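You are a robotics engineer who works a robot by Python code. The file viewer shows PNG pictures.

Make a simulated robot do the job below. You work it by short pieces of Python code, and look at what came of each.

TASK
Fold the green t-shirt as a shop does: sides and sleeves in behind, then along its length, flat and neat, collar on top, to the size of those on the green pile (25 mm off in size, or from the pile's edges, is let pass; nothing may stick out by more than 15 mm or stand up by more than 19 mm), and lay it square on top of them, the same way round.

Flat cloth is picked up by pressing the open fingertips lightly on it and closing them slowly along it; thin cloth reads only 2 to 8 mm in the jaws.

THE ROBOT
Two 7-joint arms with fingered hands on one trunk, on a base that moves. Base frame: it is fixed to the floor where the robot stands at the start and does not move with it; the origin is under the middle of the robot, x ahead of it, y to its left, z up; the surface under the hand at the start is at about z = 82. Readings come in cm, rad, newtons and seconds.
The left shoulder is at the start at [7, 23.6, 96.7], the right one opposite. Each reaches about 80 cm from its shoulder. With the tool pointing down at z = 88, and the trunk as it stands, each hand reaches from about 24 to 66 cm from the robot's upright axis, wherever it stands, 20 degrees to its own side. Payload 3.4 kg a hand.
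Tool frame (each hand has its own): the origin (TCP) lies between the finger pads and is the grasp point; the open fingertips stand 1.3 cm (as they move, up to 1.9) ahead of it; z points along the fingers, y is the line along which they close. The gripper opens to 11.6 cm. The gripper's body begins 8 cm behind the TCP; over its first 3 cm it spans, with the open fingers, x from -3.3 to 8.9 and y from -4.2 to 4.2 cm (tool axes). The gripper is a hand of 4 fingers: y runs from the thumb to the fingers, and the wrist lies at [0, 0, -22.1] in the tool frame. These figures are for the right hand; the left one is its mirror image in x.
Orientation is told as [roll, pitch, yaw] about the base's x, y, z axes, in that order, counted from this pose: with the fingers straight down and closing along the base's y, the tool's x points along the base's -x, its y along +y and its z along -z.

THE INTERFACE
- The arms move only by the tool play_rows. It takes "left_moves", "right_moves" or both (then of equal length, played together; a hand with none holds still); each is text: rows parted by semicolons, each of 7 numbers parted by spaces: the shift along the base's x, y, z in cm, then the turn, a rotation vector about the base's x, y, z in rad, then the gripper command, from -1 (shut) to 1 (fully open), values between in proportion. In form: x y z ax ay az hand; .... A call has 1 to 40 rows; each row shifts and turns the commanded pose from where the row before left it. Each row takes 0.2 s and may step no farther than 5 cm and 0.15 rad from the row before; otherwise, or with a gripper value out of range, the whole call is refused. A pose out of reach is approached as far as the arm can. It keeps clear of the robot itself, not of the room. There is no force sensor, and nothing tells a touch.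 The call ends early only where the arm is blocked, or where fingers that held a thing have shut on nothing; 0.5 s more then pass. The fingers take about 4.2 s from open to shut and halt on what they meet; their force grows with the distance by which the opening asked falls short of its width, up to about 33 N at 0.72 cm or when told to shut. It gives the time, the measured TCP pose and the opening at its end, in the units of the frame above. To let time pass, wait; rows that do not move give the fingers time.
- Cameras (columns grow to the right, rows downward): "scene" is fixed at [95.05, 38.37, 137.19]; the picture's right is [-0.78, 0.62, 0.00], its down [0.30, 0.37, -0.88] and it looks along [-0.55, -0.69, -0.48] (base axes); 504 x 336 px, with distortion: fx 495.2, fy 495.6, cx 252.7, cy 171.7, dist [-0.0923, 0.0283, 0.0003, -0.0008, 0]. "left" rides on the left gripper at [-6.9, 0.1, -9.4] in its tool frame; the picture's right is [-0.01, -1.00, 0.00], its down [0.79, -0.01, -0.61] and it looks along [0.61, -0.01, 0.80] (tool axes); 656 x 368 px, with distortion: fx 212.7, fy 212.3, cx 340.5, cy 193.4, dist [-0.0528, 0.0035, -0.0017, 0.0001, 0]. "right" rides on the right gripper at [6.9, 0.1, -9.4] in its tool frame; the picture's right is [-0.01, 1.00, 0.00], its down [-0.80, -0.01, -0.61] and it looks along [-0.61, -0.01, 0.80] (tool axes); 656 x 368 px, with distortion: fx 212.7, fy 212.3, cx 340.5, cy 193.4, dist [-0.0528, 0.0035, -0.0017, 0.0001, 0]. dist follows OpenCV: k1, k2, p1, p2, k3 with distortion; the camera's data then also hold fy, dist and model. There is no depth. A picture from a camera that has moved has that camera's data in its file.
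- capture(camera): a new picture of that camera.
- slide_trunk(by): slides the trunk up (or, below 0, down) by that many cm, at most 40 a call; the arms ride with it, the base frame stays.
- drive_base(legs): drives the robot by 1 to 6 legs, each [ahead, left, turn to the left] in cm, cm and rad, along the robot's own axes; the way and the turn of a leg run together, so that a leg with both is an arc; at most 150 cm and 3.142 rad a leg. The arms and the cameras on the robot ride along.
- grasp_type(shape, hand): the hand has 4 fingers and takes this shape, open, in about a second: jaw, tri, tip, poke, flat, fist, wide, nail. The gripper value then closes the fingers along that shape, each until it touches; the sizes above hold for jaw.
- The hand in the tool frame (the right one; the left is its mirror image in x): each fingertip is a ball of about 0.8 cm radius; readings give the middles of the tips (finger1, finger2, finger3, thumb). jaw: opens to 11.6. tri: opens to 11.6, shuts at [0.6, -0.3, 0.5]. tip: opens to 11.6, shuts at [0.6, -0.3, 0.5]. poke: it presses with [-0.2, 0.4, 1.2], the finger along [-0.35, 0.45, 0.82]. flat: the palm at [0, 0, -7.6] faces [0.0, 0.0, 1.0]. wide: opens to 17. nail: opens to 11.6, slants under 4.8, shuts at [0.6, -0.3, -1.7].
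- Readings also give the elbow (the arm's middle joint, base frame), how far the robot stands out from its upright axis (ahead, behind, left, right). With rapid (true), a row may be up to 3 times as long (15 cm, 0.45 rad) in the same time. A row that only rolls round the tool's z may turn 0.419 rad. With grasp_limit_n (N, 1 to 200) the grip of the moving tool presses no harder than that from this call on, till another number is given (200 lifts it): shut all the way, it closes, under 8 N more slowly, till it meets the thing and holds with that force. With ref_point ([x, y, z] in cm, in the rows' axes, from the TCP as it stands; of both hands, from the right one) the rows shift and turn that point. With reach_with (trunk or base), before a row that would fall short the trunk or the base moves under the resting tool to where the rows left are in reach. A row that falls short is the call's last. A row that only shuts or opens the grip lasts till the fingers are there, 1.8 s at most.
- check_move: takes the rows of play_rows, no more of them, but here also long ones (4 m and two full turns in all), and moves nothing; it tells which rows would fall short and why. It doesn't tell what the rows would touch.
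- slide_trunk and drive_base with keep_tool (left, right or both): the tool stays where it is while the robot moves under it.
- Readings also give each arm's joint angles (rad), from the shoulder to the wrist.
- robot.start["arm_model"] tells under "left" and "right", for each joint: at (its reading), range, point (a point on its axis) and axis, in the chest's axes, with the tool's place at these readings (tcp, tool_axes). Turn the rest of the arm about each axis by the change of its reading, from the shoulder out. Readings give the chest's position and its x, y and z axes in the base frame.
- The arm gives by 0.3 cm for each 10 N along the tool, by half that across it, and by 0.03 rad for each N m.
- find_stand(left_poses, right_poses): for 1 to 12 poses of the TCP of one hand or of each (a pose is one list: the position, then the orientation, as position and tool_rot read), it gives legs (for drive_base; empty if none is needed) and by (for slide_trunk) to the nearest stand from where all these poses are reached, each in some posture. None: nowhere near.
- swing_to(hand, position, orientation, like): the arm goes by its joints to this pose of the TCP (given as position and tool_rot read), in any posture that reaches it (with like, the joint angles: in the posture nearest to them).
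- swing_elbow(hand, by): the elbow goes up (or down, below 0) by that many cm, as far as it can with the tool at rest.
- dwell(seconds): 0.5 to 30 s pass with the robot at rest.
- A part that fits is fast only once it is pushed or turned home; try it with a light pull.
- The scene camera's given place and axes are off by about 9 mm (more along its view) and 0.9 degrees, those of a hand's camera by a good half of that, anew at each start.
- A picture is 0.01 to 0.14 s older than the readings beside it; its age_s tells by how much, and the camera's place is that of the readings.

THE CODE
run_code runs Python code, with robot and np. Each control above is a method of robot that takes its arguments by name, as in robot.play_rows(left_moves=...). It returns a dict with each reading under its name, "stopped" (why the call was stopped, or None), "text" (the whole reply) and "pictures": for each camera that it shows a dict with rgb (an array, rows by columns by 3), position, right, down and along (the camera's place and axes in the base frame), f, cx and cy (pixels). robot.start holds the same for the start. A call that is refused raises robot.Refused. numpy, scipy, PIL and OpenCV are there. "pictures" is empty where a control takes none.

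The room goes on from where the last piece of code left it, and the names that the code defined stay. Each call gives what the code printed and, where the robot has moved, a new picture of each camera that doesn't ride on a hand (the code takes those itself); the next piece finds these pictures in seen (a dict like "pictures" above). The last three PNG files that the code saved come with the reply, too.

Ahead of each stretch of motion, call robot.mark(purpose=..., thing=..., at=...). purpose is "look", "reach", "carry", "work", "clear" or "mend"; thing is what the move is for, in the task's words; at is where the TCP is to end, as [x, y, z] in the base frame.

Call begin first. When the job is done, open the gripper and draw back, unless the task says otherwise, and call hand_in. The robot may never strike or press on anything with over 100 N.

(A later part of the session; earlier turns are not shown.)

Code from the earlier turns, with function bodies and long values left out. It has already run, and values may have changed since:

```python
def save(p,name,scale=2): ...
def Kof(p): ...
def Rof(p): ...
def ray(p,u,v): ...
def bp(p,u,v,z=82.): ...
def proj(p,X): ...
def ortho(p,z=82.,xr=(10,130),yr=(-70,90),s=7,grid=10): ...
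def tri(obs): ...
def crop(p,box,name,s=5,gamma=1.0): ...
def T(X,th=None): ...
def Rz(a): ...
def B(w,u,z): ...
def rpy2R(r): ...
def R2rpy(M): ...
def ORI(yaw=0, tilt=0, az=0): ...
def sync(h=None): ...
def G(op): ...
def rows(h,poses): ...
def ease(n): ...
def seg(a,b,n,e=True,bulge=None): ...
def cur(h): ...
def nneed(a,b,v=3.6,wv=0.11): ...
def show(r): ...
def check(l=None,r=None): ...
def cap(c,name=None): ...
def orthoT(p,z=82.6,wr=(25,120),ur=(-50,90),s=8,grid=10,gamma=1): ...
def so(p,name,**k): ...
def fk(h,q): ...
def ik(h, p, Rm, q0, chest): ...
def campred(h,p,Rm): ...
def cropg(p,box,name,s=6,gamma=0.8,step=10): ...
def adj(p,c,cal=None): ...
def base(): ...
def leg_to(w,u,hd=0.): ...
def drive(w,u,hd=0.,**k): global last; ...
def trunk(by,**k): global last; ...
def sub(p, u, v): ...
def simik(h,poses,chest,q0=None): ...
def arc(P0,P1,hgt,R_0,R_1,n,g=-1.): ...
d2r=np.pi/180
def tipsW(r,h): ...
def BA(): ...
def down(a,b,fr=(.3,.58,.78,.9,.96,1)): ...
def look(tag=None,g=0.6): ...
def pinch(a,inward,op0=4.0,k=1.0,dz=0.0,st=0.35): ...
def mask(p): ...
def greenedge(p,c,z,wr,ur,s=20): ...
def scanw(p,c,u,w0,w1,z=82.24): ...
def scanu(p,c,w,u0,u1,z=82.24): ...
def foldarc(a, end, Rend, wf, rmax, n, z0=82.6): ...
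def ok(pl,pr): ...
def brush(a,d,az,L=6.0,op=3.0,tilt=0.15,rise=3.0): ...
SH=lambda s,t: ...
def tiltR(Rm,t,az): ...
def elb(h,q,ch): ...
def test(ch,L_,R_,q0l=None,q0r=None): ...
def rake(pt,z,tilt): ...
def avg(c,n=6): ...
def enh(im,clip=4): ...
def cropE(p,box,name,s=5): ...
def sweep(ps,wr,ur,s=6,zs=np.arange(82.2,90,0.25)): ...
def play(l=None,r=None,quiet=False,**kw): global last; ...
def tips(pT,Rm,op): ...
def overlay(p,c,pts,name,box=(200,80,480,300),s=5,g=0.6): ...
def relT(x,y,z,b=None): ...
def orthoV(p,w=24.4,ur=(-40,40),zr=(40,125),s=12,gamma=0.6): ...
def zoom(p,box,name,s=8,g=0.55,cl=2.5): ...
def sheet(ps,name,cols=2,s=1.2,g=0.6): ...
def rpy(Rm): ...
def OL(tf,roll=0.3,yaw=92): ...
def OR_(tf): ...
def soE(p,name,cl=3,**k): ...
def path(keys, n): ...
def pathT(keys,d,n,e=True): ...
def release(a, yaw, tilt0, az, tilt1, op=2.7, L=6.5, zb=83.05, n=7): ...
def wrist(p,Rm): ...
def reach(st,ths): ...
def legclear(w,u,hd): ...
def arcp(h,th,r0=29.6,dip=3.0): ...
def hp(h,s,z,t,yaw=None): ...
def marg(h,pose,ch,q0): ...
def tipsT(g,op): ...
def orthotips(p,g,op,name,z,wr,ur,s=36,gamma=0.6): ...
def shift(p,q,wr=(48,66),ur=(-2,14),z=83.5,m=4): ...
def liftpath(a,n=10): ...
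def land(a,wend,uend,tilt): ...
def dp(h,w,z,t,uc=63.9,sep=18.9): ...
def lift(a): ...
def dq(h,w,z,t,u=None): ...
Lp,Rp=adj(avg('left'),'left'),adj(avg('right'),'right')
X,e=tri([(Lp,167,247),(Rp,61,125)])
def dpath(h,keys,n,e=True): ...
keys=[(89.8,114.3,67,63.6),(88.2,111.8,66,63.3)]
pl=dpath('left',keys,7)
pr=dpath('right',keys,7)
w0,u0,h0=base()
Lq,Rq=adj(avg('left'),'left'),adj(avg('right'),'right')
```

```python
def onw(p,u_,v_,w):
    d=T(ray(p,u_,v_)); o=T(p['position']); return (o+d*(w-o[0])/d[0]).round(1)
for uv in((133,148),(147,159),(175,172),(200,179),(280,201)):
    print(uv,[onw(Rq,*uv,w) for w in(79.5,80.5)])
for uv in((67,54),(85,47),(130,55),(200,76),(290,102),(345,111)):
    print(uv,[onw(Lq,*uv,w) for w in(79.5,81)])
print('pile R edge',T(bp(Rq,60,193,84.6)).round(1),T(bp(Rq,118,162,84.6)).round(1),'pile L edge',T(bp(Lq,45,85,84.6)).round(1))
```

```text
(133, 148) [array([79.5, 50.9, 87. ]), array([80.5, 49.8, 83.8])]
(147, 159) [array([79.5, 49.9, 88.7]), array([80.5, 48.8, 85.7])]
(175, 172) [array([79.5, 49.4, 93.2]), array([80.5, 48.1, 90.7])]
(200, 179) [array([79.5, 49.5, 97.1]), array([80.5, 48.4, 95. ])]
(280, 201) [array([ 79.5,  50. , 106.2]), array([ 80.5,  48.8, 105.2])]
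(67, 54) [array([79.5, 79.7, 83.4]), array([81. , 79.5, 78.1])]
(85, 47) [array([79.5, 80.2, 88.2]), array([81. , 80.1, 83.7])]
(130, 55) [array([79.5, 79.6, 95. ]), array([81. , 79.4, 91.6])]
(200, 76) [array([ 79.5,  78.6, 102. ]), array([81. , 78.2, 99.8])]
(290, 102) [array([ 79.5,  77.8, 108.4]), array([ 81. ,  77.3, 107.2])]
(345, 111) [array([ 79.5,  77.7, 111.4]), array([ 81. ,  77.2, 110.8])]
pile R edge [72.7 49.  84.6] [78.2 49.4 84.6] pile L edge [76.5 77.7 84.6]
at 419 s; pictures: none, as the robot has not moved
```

```python
keys=[(76.6,110.9,65,63.1),(73.4,109,63,62.9),(70.4,107,60,62.8),(62.2,100,54,62.9),(55.2,92.3,47,63.2),(52.8,88.6,43,63.3)]
pl=dpath('left',keys,26); pr=dpath('right',keys,26)
e2l=seg(pl[-1],dq('left',50.5,87.6,42,63.4),3); e2r=seg(pr[-1],dq('right',50.5,87.6,42,63.4),3)
e3l=seg(e2l[-1],dq('left',43,88,22,63.4),6); e3r=seg(e2r[-1],dq('right',43,88,22,63.4),6)
print(robot.check_move(left_moves=rows('left',pl+e2l+e3l),right_moves=rows('right',pr+e2r+e3r))['text'])
ch=(*base()[:2],122.7,base()[2])
for h,pp in(('left',pl+e2l+e3l),('right',pr+e2r+e3r)):
    for (q,e),x in list(zip(simik(h,pp,ch),pp))[::4]: print(h,T(x[0]).round(1),'%.1f'%e,q.round(2),elb(h,q,ch).round(0))
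```

```text
every row is in reach
left fingertips at the last pose, as now bent (base frame): [[59.9, 61.8, 87.9], [59.0, 58.1, 87.9], [60.8, 57.6, 88.2], [61.7, 61.2, 88.3]]
right fingertips at the last pose, as now bent (base frame): [[56.3, 43.2, 88.3], [55.4, 39.5, 88.3], [53.6, 40.0, 87.8], [54.6, 43.7, 87.9]]
left [ 78.8  72.7 111.6] 0.0 [ 1.39  0.5  -1.32  1.16 -1.85  0.51  0.08] [ 28.  72. 119.]
left [ 74.9  72.4 109.9] 0.0 [ 1.35  0.65 -1.34  1.38 -1.96  0.53  0.22] [ 25.  74. 118.]
left [ 70.   72.2 106.5] 0.0 [ 1.3   0.8  -1.35  1.58 -2.03  0.57  0.31] [ 21.  76. 118.]
left [ 64.7  72.3 102.1] 0.0 [ 1.22  0.96 -1.38  1.75 -2.08  0.57  0.36] [ 16.  76. 117.]
left [59.7 72.4 97.3] 0.0 [ 1.14  1.08 -1.42  1.85 -2.13  0.54  0.38] [ 13.  77. 117.]
left [55.8 72.6 92.8] 0.0 [ 1.08  1.15 -1.47  1.9  -2.16  0.51  0.38] [ 10.  76. 116.]
left [53.4 72.7 89.3] 0.0 [ 1.03  1.17 -1.5   1.89 -2.18  0.5   0.37] [ 10.  76. 116.]
left [50.7 72.8 87.6] 0.0 [ 1.    1.23 -1.52  1.92 -2.2   0.48  0.37] [  8.  76. 116.]
left [45.4 72.8 87.9] 0.0 [ 1.08  1.3  -1.53  2.02 -2.01  0.77  0.25] [  7.  76. 118.]
right [ 78.4  53.8 111.6] 0.0 [ 2.03 -0.06 -2.25  1.34 -2.04  1.44 -1.1 ] [ 57.  26. 133.]
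right [ 74.5  53.5 109.9] 0.0 [ 2.03 -0.07 -2.22  1.44 -2.01  1.5  -1.02] [ 57.  27. 133.]
right [ 69.6  53.3 106.6] 0.0 [ 2.   -0.11 -2.17  1.52 -1.97  1.55 -0.93] [ 57.  28. 133.]
right [ 64.3  53.4 102.1] 0.0 [ 1.93 -0.19 -2.15  1.54 -1.93  1.58 -0.81] [ 56.  30. 131.]
right [59.3 53.6 97.3] 0.0 [ 1.82 -0.27 -2.15  1.52 -1.92  1.59 -0.72] [ 54.  32. 128.]
right [55.4 53.7 92.8] 0.0 [ 1.72 -0.35 -2.17  1.47 -1.91  1.57 -0.66] [ 53.  33. 125.]
right [53.  53.8 89.3] 0.0 [ 1.56 -0.35 -2.14  1.41 -2.    1.59 -0.67] [ 53.  33. 121.]
right [50.3 54.  87.6] 0.0 [ 1.41 -0.35 -2.06  1.37 -2.13  1.67 -0.68] [ 52.  33. 118.]
right [45.  54.  87.9] 0.0 [ 1.39 -0.3  -1.93  1.45 -2.03  1.62 -0.7 ] [ 53.  32. 117.]
at 419 s; pictures: scene
```

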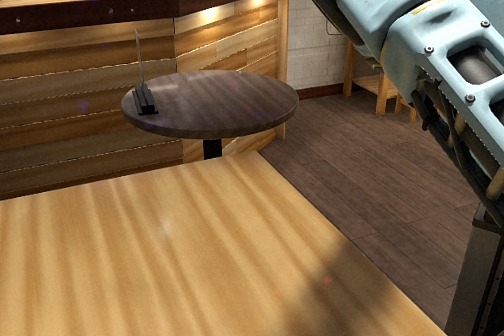

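```python
play(pl,pr); l,r,s=look()
```

```text
t 424.7 stopped None base [25.69, 20.34, 0.313] chest z 122.73
  left T [52.83 72.73 88.7 ] cmd [53.01 72.75 88.6 ] rot [-0.754, -0.002, 1.293] open 1.51 q [1.016, 1.171, -1.491, 1.895, -2.201, 0.506, 0.375] elb [  9.  76. 116.]
  right T [52.45 53.83 88.71] cmd [52.59 53.85 88.6 ] rot [0.754, -0.002, -1.845] open 1.58 q [1.489, -0.311, -2.08, 1.417, -2.096, 1.646, -0.689] elb [ 53.  32. 119.]
at 427 s; pictures: scene, left.png, right.png, scene.png
```

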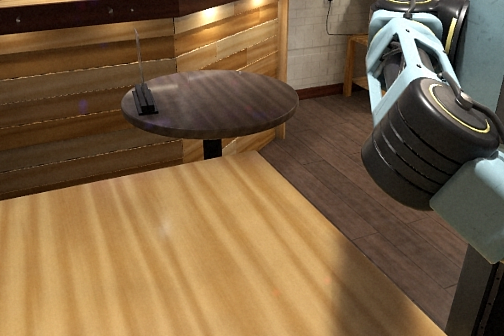

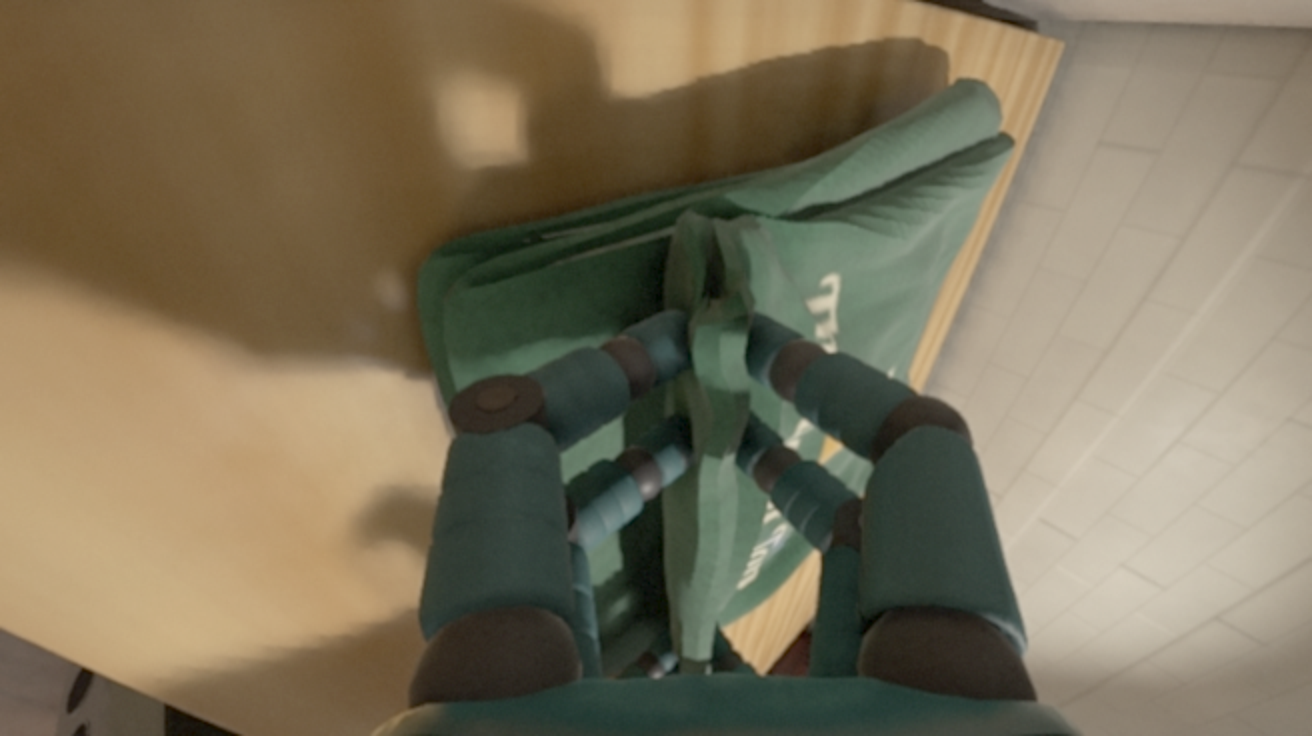

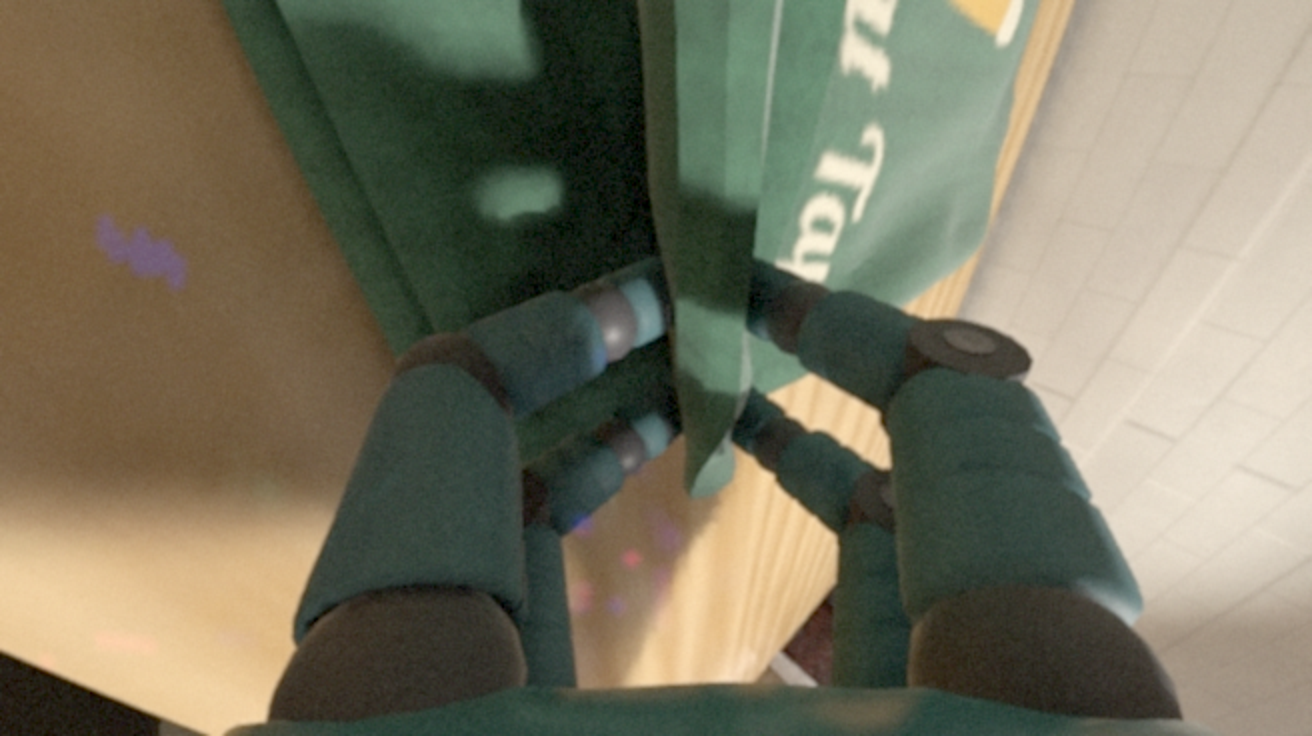

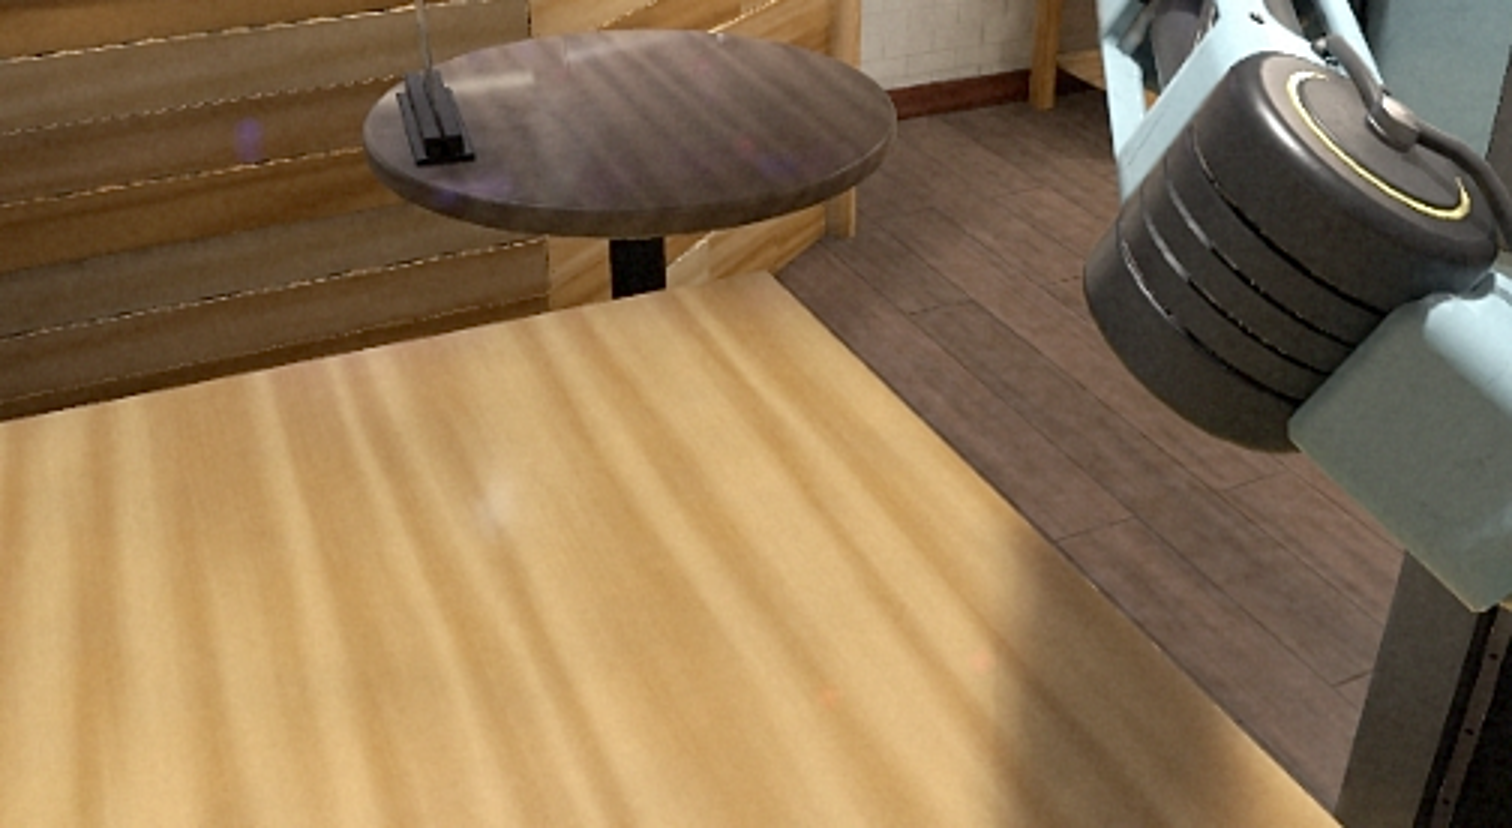

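```python
Lr,Rr=adj(avg('left'),'left'),adj(avg('right'),'right')
print(T(Lr['position']),T(Rr['position']))
so(Lr,'o1.png',z=86.5,wr=(40,95),ur=(42,88),s=18,grid=5,gamma=0.55)
zoom(Lr,(330,10,540,240),'z1.png',s=5)
so(Rr,'o2.png',z=86.5,wr=(40,95),ur=(42,88),s=18,grid=5,gamma=0.55)
```

```text
[45.8744767  80.71386462 95.48589594] [46.01801314 59.9917467  95.19832825]
at 429 s; pictures: o1.png, z1.png, o2.png
```

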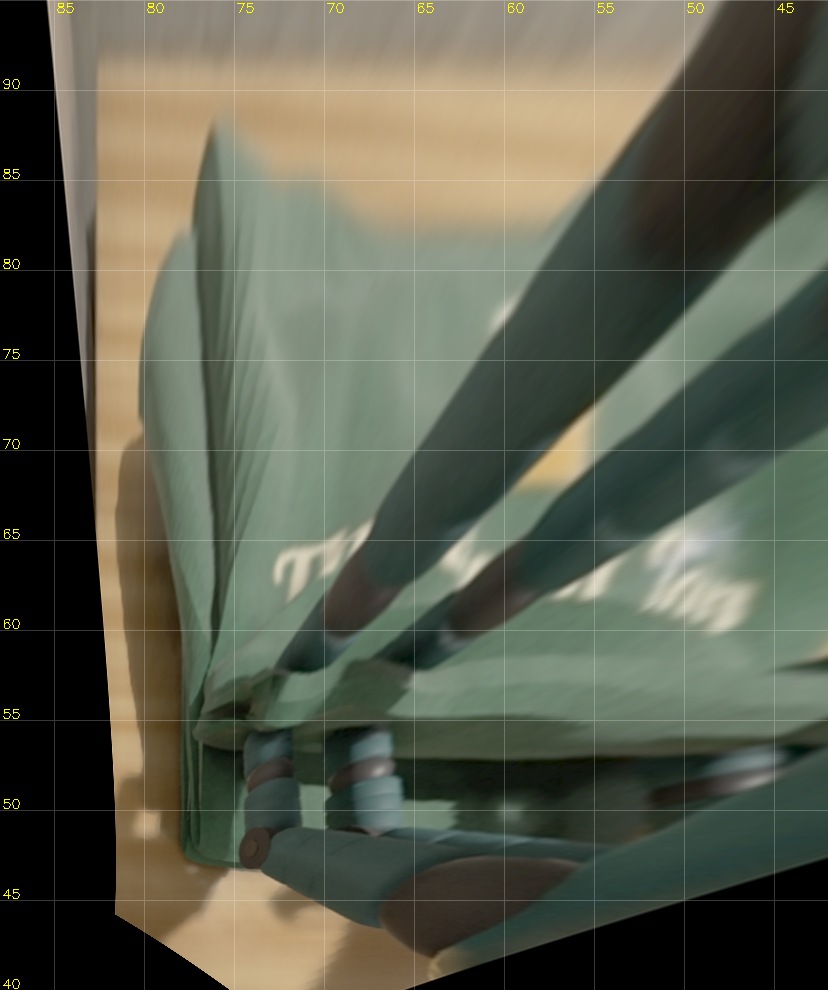

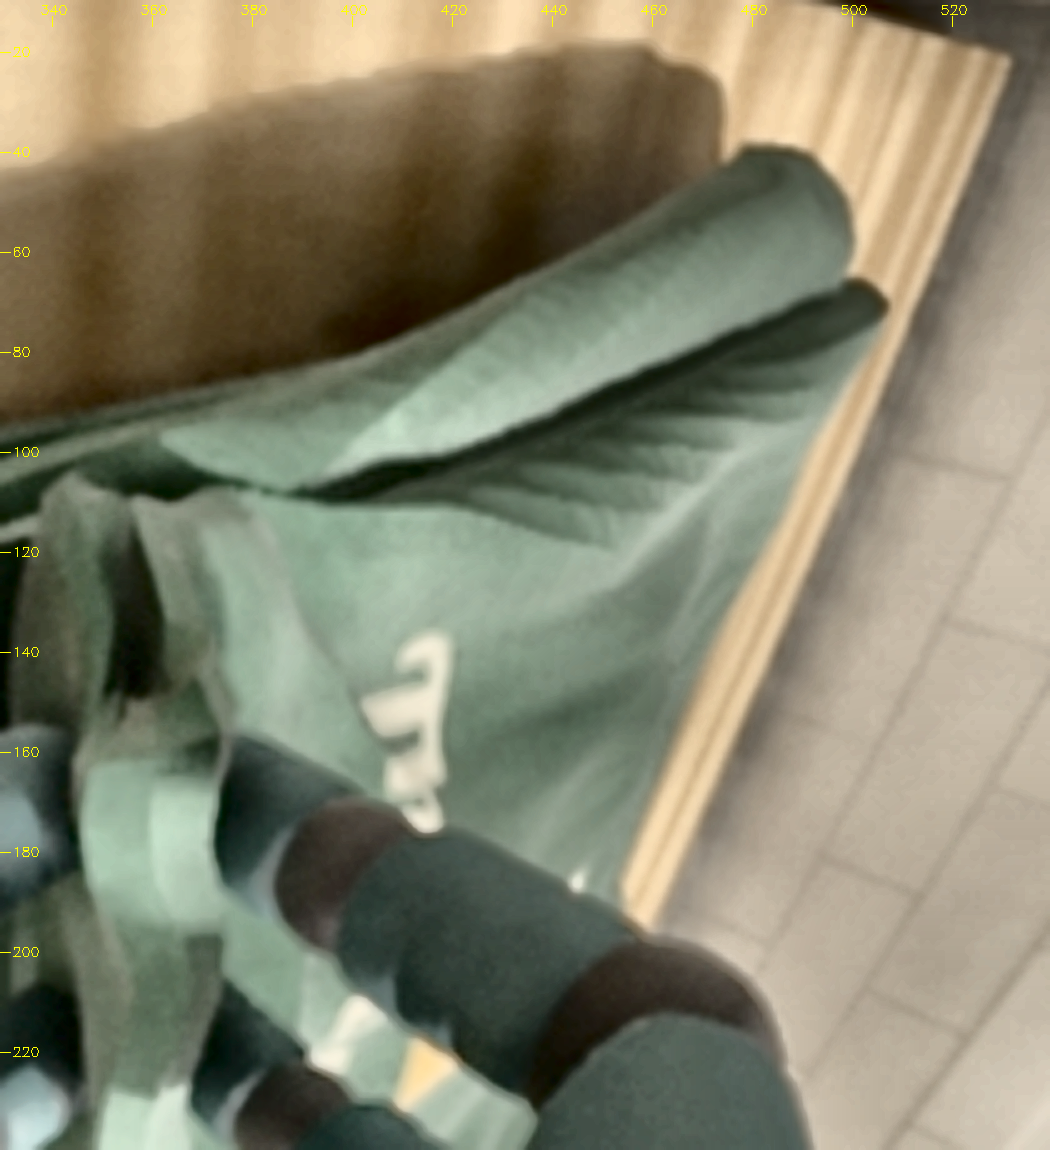

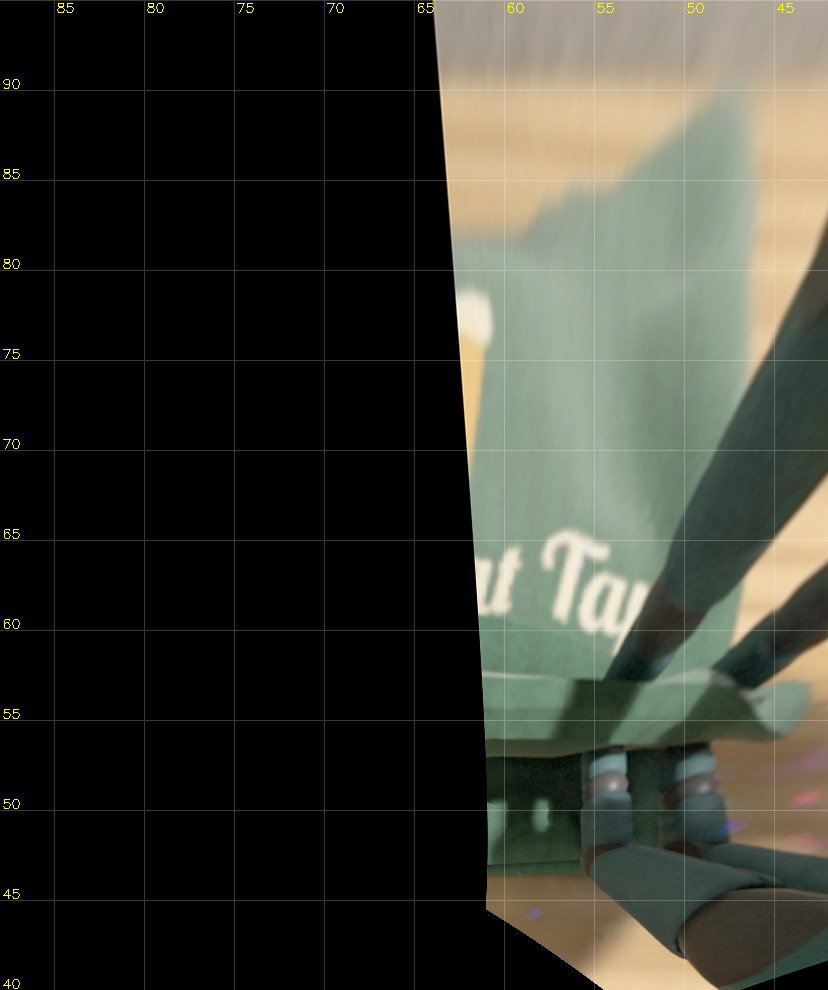

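```python
zoom(Lr,(350,170,450,320),'z1.png',s=8,cl=0)
zoom(Rr,(370,0,540,170),'z2.png',s=7,cl=0)
```

```text
at 429 s; pictures: z1.png, z2.png
```

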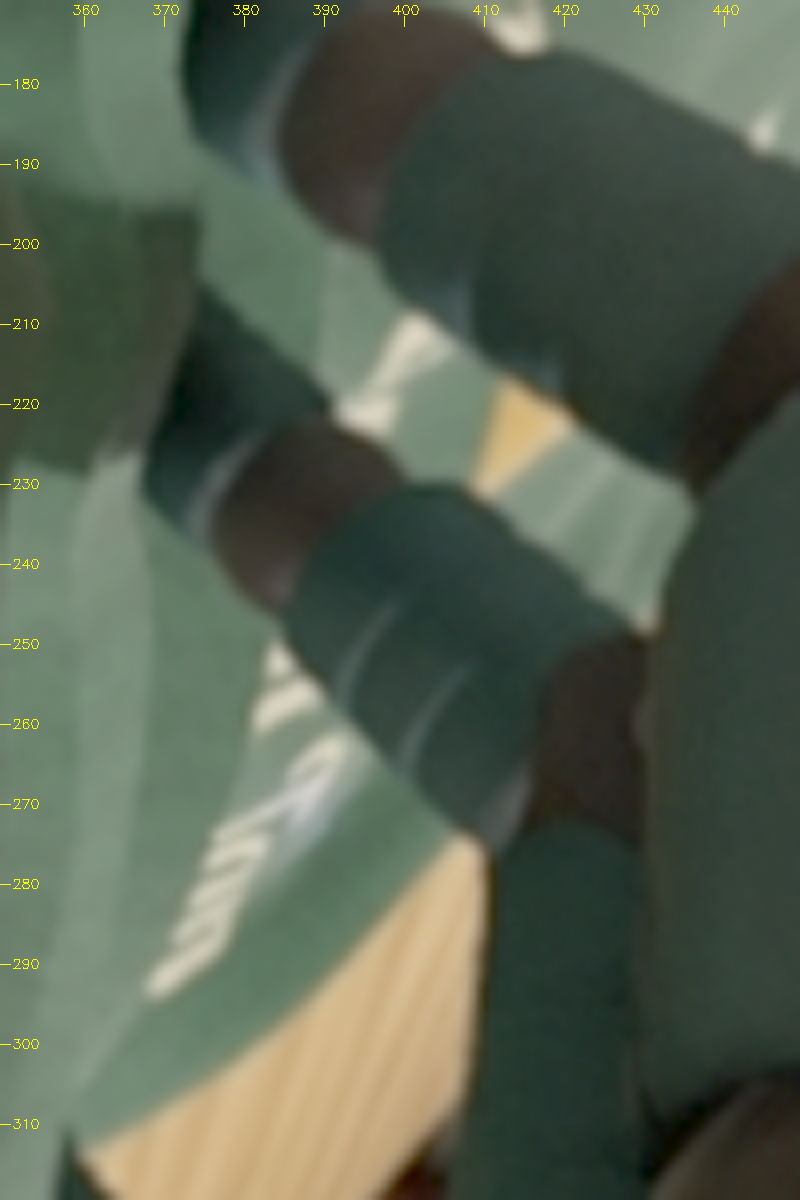

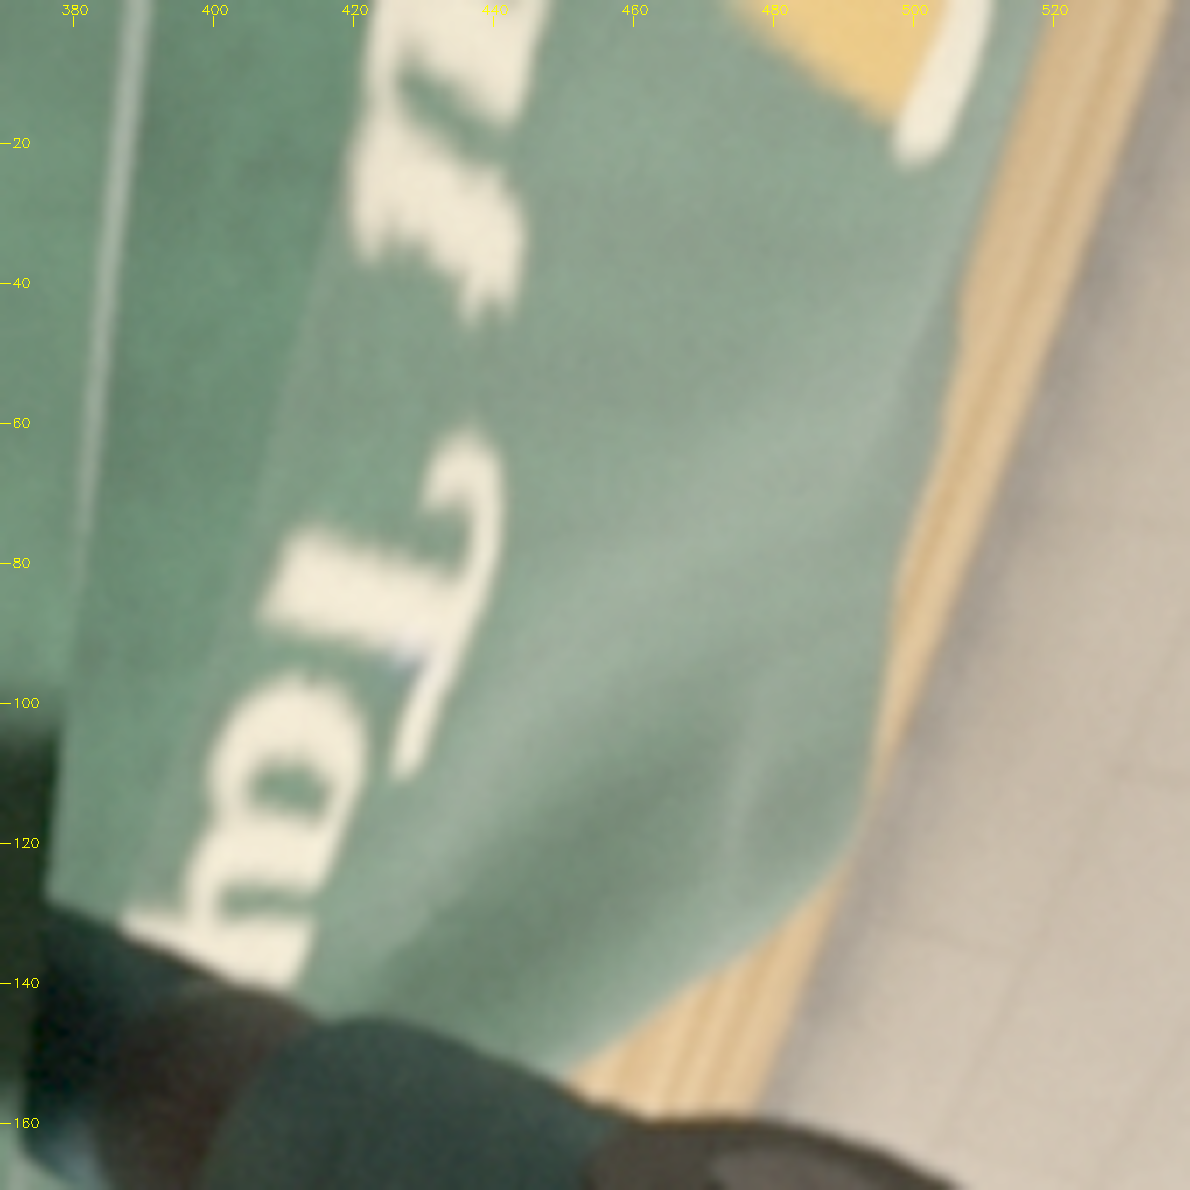

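```python
for n,o in (('t foot',[(Lr,382,260),(Rr,422,35)]),('T foot',[(Lr,377,274),(Rr,410,83)]),('T hook',[(Lr,391,263),(Rr,436,64)])):
    X,e=tri(o); print(n,T(X).round(1),e)
for z in(87.5,88,88.5): print(z,'foam R',T(bp(Rr,504,20,z)).round(1),'foam L',T(bp(Lr,446,185,z)).round(1),'glass foot',T(bp(Lr,409,230,z)).round(1),'shoulder L',T(bp(Lr,506,71,z)).round(1),'sh R',T(bp(Rr,491,120,z)).round(1))
```

```text
t foot [58.9 59.7 88.1] [array([-1.3, -0.3]), array([2.8, 0. ])]
T foot [58.4 57.4 88.1] [array([-1.3, -0.3]), array([2.7, 0.1])]
T hook [60.3 58.3 88.5] [array([-1.4, -0.4]), array([2.9, 0.1])]
87.5 foam R [74.5 60.8 87.5] foam L [74.3 62.5 87.5] glass foot [65.7 59.2 87.5] shoulder L [82.6 76.8 87.5] sh R [84.7 48.6 87.5]
88 foam R [72.7 60.8 88. ] foam L [72.5 63.6 88. ] glass foot [64.4 60.5 88. ] shoulder L [80.3 77.1 88. ] sh R [82.1 49.3 88. ]
88.5 foam R [70.8 60.7 88.5] foam L [70.7 64.7 88.5] glass foot [63.2 61.9 88.5] shoulder L [78.  77.3 88.5] sh R [79.6 50.1 88.5]
at 429 s; pictures: none, as the robot has not moved
```

```python
keys=[(51.2,87.9,42,63.45),(49.4,87.6,42,63.55)]
pl=dpath('left',keys,6); pr=dpath('right',keys,6); ok(pl,pr); play(pl,pr); l,r,s=look()
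```

```text
t 430.9 stopped None base [25.69, 20.34, 0.313] chest z 122.65
  left T [49.53 72.91 87.87] cmd [49.61 73.   87.6 ] rot [-0.742, -0.005, 1.293] open 1.51 q [0.974, 1.267, -1.501, 1.965, -2.222, 0.466, 0.375] elb [  7.  76. 117.]
  right T [49.05 54.07 87.78] cmd [49.19 54.1  87.6 ] rot [0.74, -0.002, -1.848] open 1.48 q [1.395, -0.367, -2.042, 1.372, -2.149, 1.712, -0.681] elb [ 52.  33. 117.]
at 433 s; pictures: scene, left.png, right.png, scene.png
```

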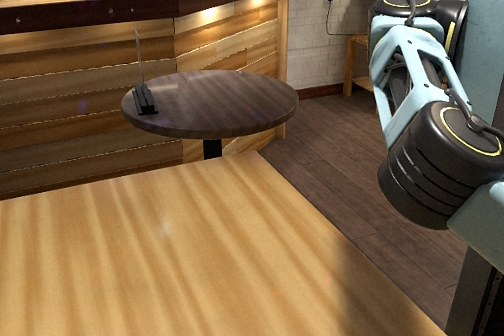

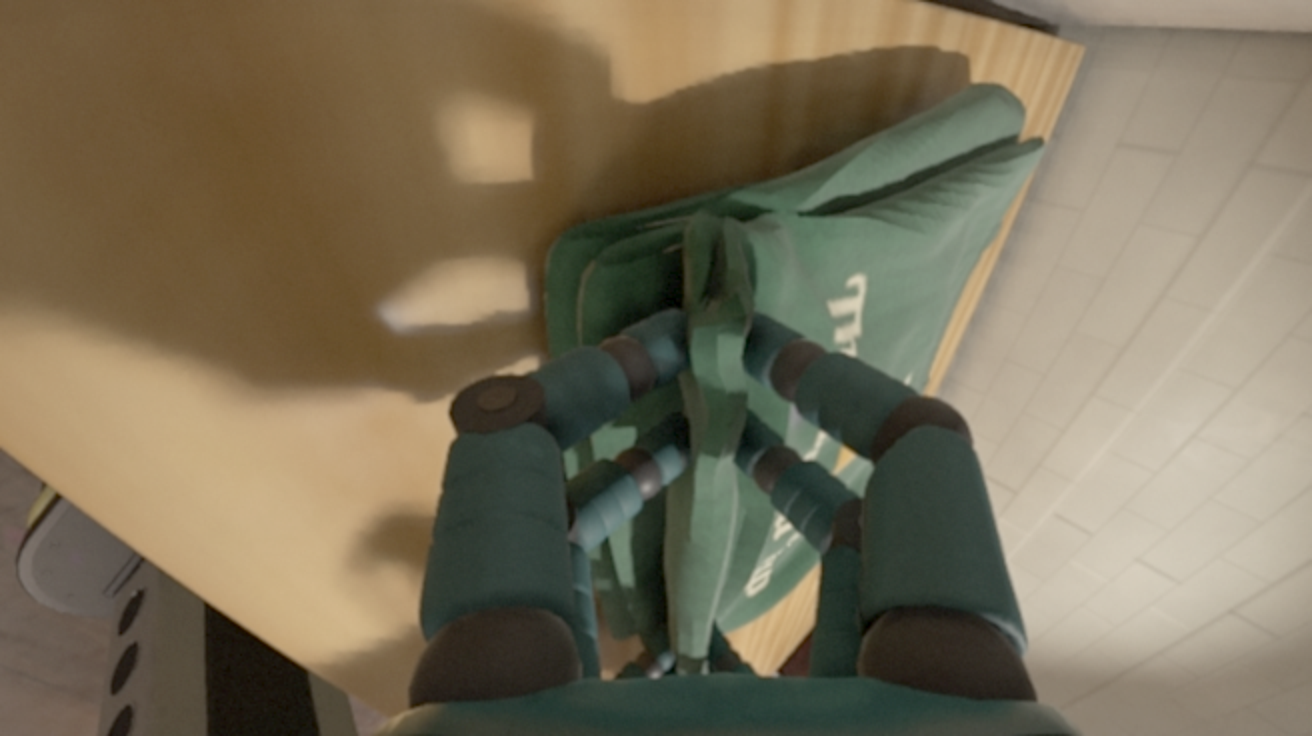

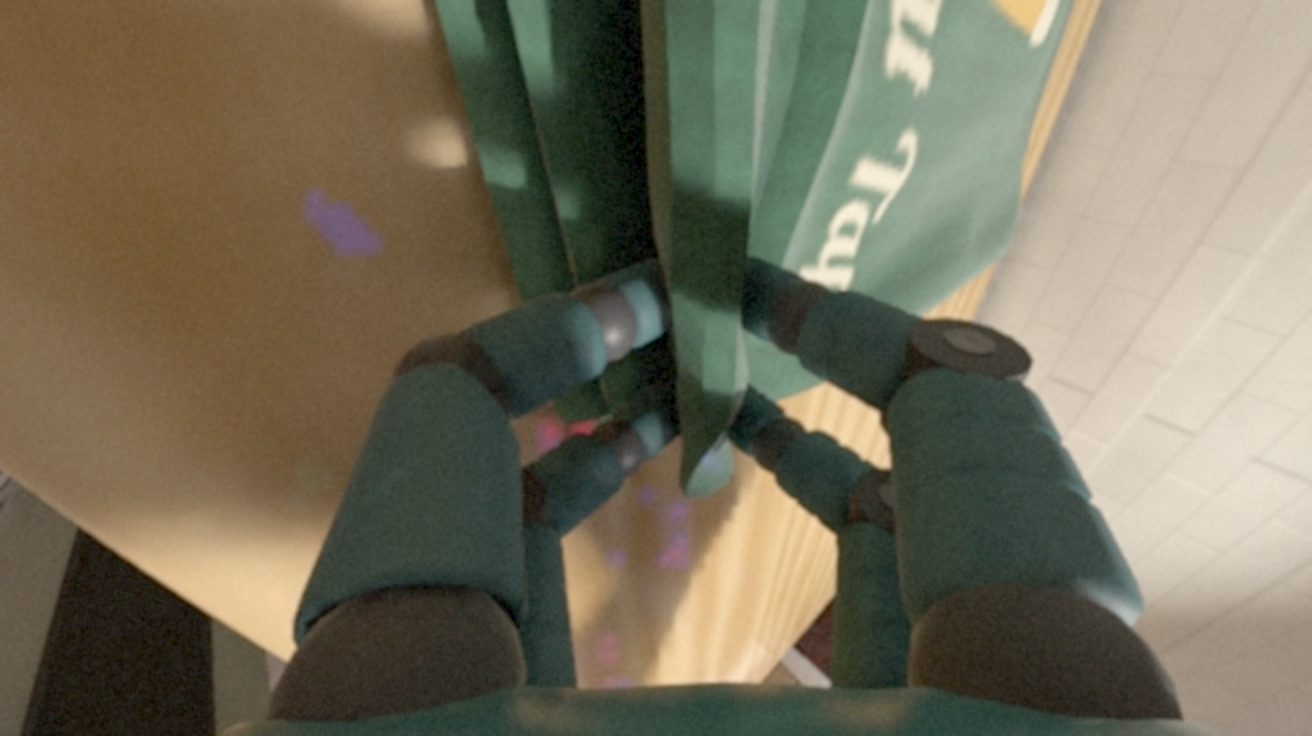

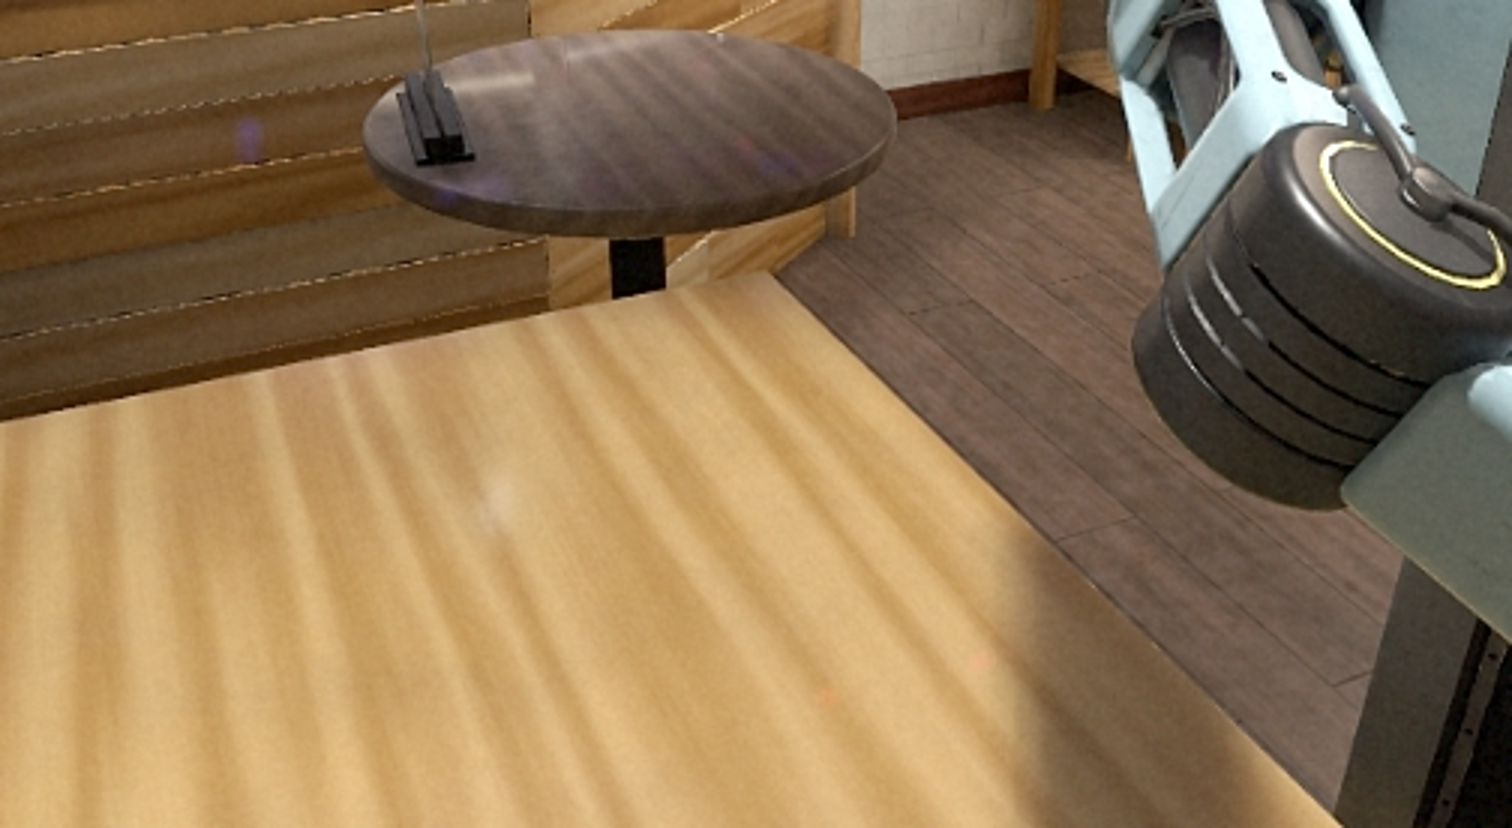

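```python
def rel2(h):
    out=[]; t=42*d2r
    for op in(2.4,3.2,4.0,4.6):
        d=(op-1.5)/2; p=dq(h,49.4+d*np.cos(t)*0.8,88.1+d*np.sin(t),42,63.55); out.append((p[0],p[1],G(op)))
    out.append(out[-1]); w1=49.4+1.55*np.cos(t)*0.8; z1=88.1+1.55*np.sin(t)
    for s_ in ease(8):
        tt=42-14*s_; p=dq(h,w1-7.5*s_,z1-0.5*s_,tt,63.55); out.append((p[0],p[1],G(4.6)))
    e=out[-1]; p=dq(h,43.5,98,12,63.55)
    out+=pathT([e,(e[0]+B(-0.5,0,3),e[1],e[2]),(p[0],p[1],G(4.6))],[0,.3,1],7)
    return out
pl=rel2('left'); pr=rel2('right')
for x in pl: print(T(x[0]).round(1),end=' ')
ok(pl,pr)
robot.mark(purpose='clear',thing='folded green t-shirt',at=[float(v) for v in pl[-1][0]])
play(pl,pr); l,r,s=look()
```

```text
[49.9 73.  88.4] [50.1 73.  88.7] [50.4 73.  88.9] [50.5 73.  89.1] [50.5 73.  89.1] [49.9 73.  89.1] [49. 73. 89.] [48. 73. 89.] [46.8 73.  88.9] [45.6 73.  88.8] [44.5 73.  88.7] [43.6 73.  88.7] [43.  73.  88.6] [42.8 73.  89.6] [42.6 73.  91. ] [42.6 73.  92.7] [42.7 73.  94.4] [43.  73.  95.9] [43.4 73.  97.2] [43.7 73.  98. ] t 440.5 stopped None base [25.69, 20.34, 0.313] chest z 122.71
  left T [43.57 73.   98.08] cmd [43.71 73.   98.  ] rot [-0.213, 0.002, 1.293] open 4.61 q [1.323, 1.248, -1.386, 2.044, -1.709, 1.351, 0.204] elb [  9.  77. 120.]
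  right T [43.11 54.09 98.14] cmd [43.29 54.1  98.  ] rot [0.211, 0.0, -1.845] open 4.66 q [1.464, -0.136, -1.578, 1.609, -1.833, 1.726, -0.824] elb [ 57.  30. 120.]
at 441 s; pictures: scene, left.png, right.png, scene.png
```

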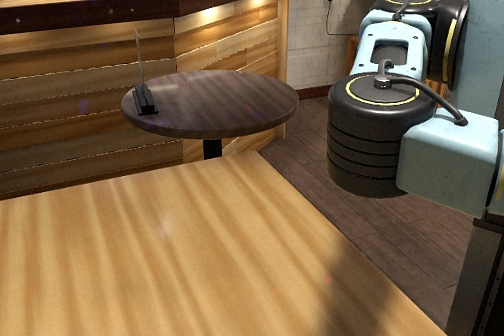

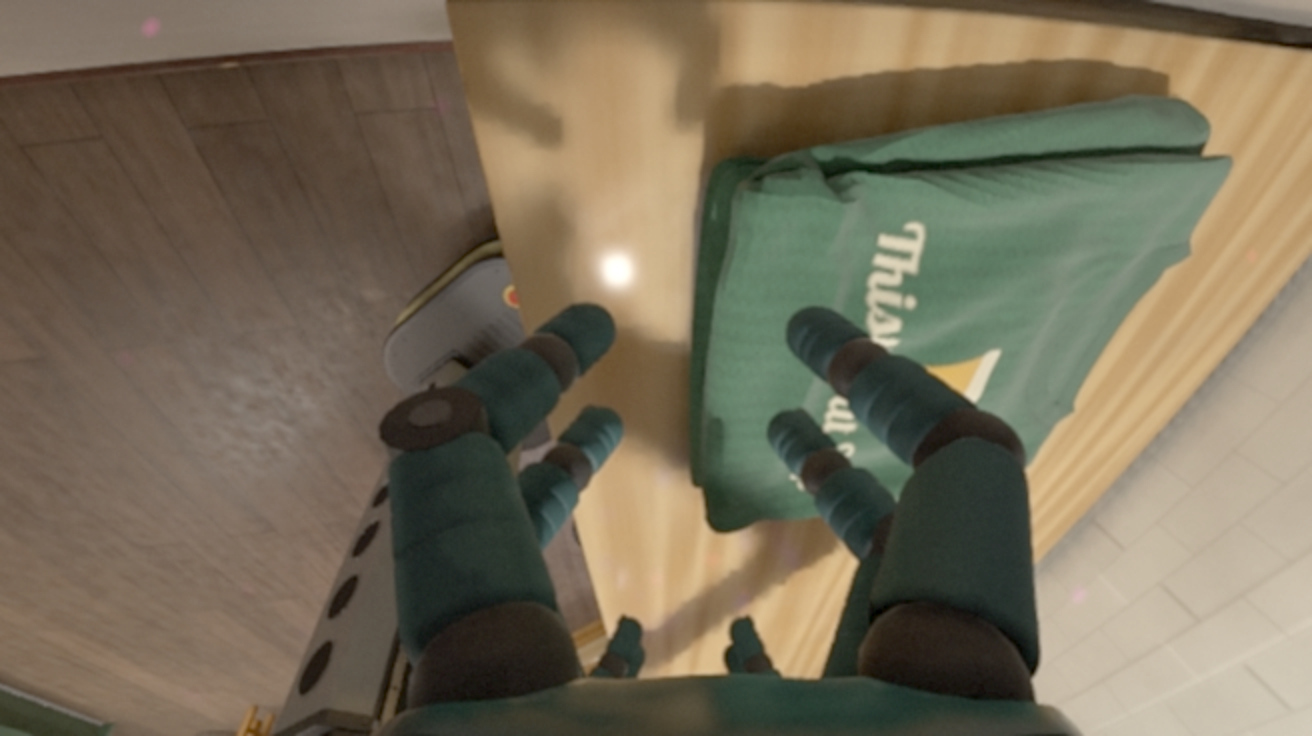

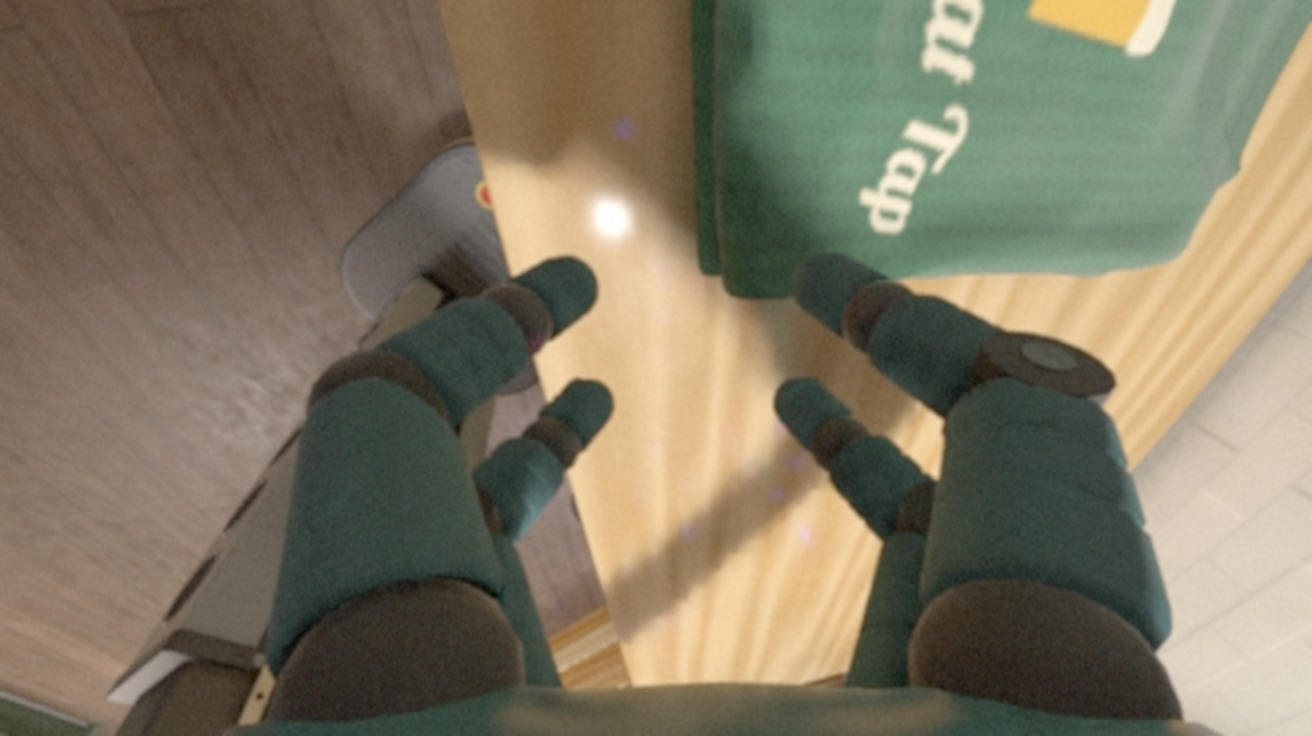

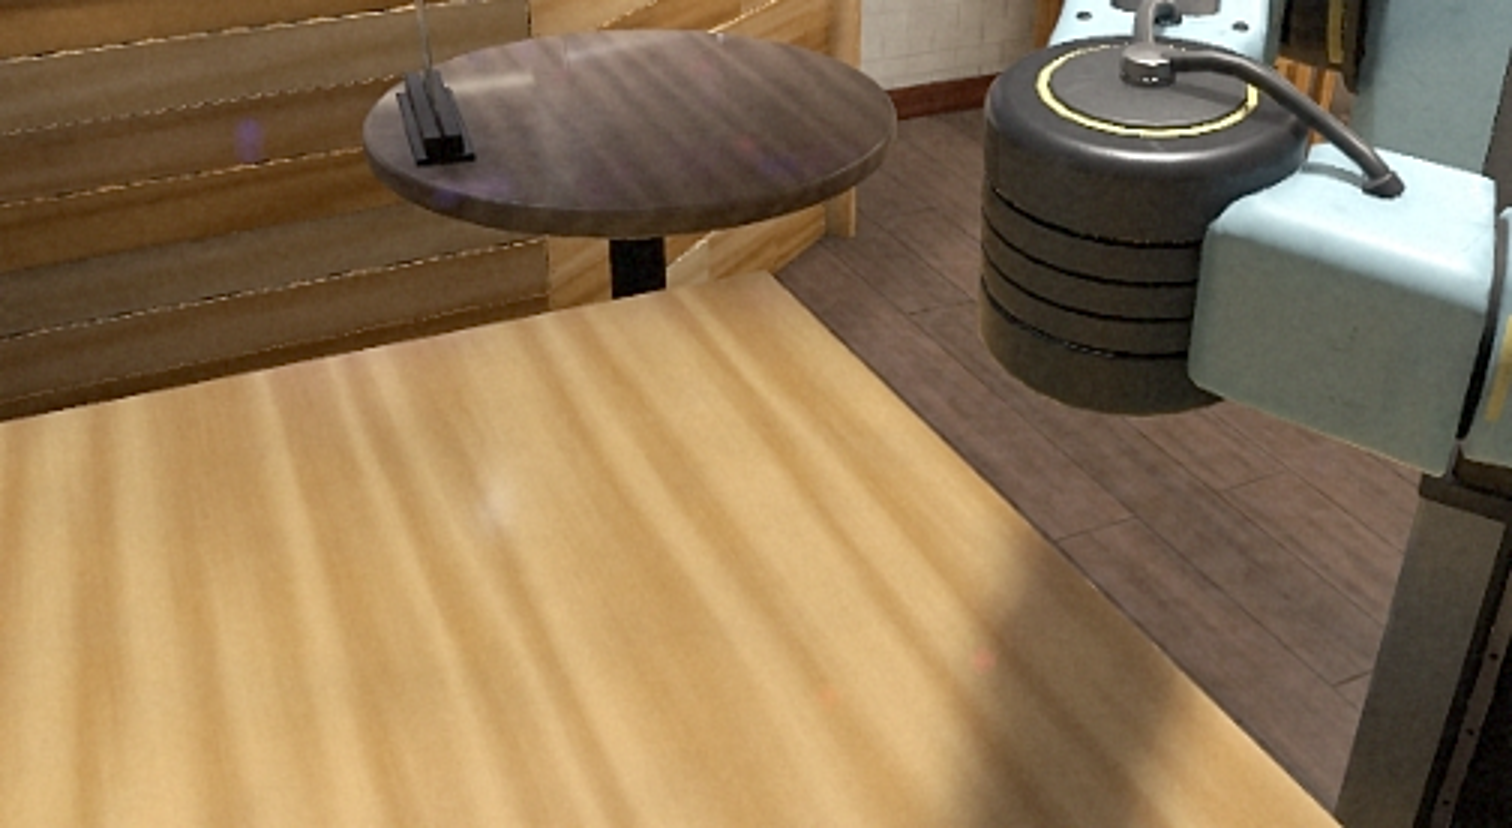

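```python
Ls,Rs=adj(avg('left'),'left'),adj(avg('right'),'right')
print(T(Ls['position']),T(Rs['position']))
so(Ls,'o1.png',z=88,wr=(40,92),ur=(42,88),s=20,grid=5,gamma=0.55)
so(Rs,'o2.png',z=88,wr=(40,92),ur=(42,88),s=20,grid=5,gamma=0.55)
zoom(Ls,(335,20,630,280),'z1.png',s=4)
```

```text
[ 41.16963024  80.88125492 107.52836046] [ 41.01822184  60.15576841 107.06180453]
at 441 s; pictures: o1.png, o2.png, z1.png
```

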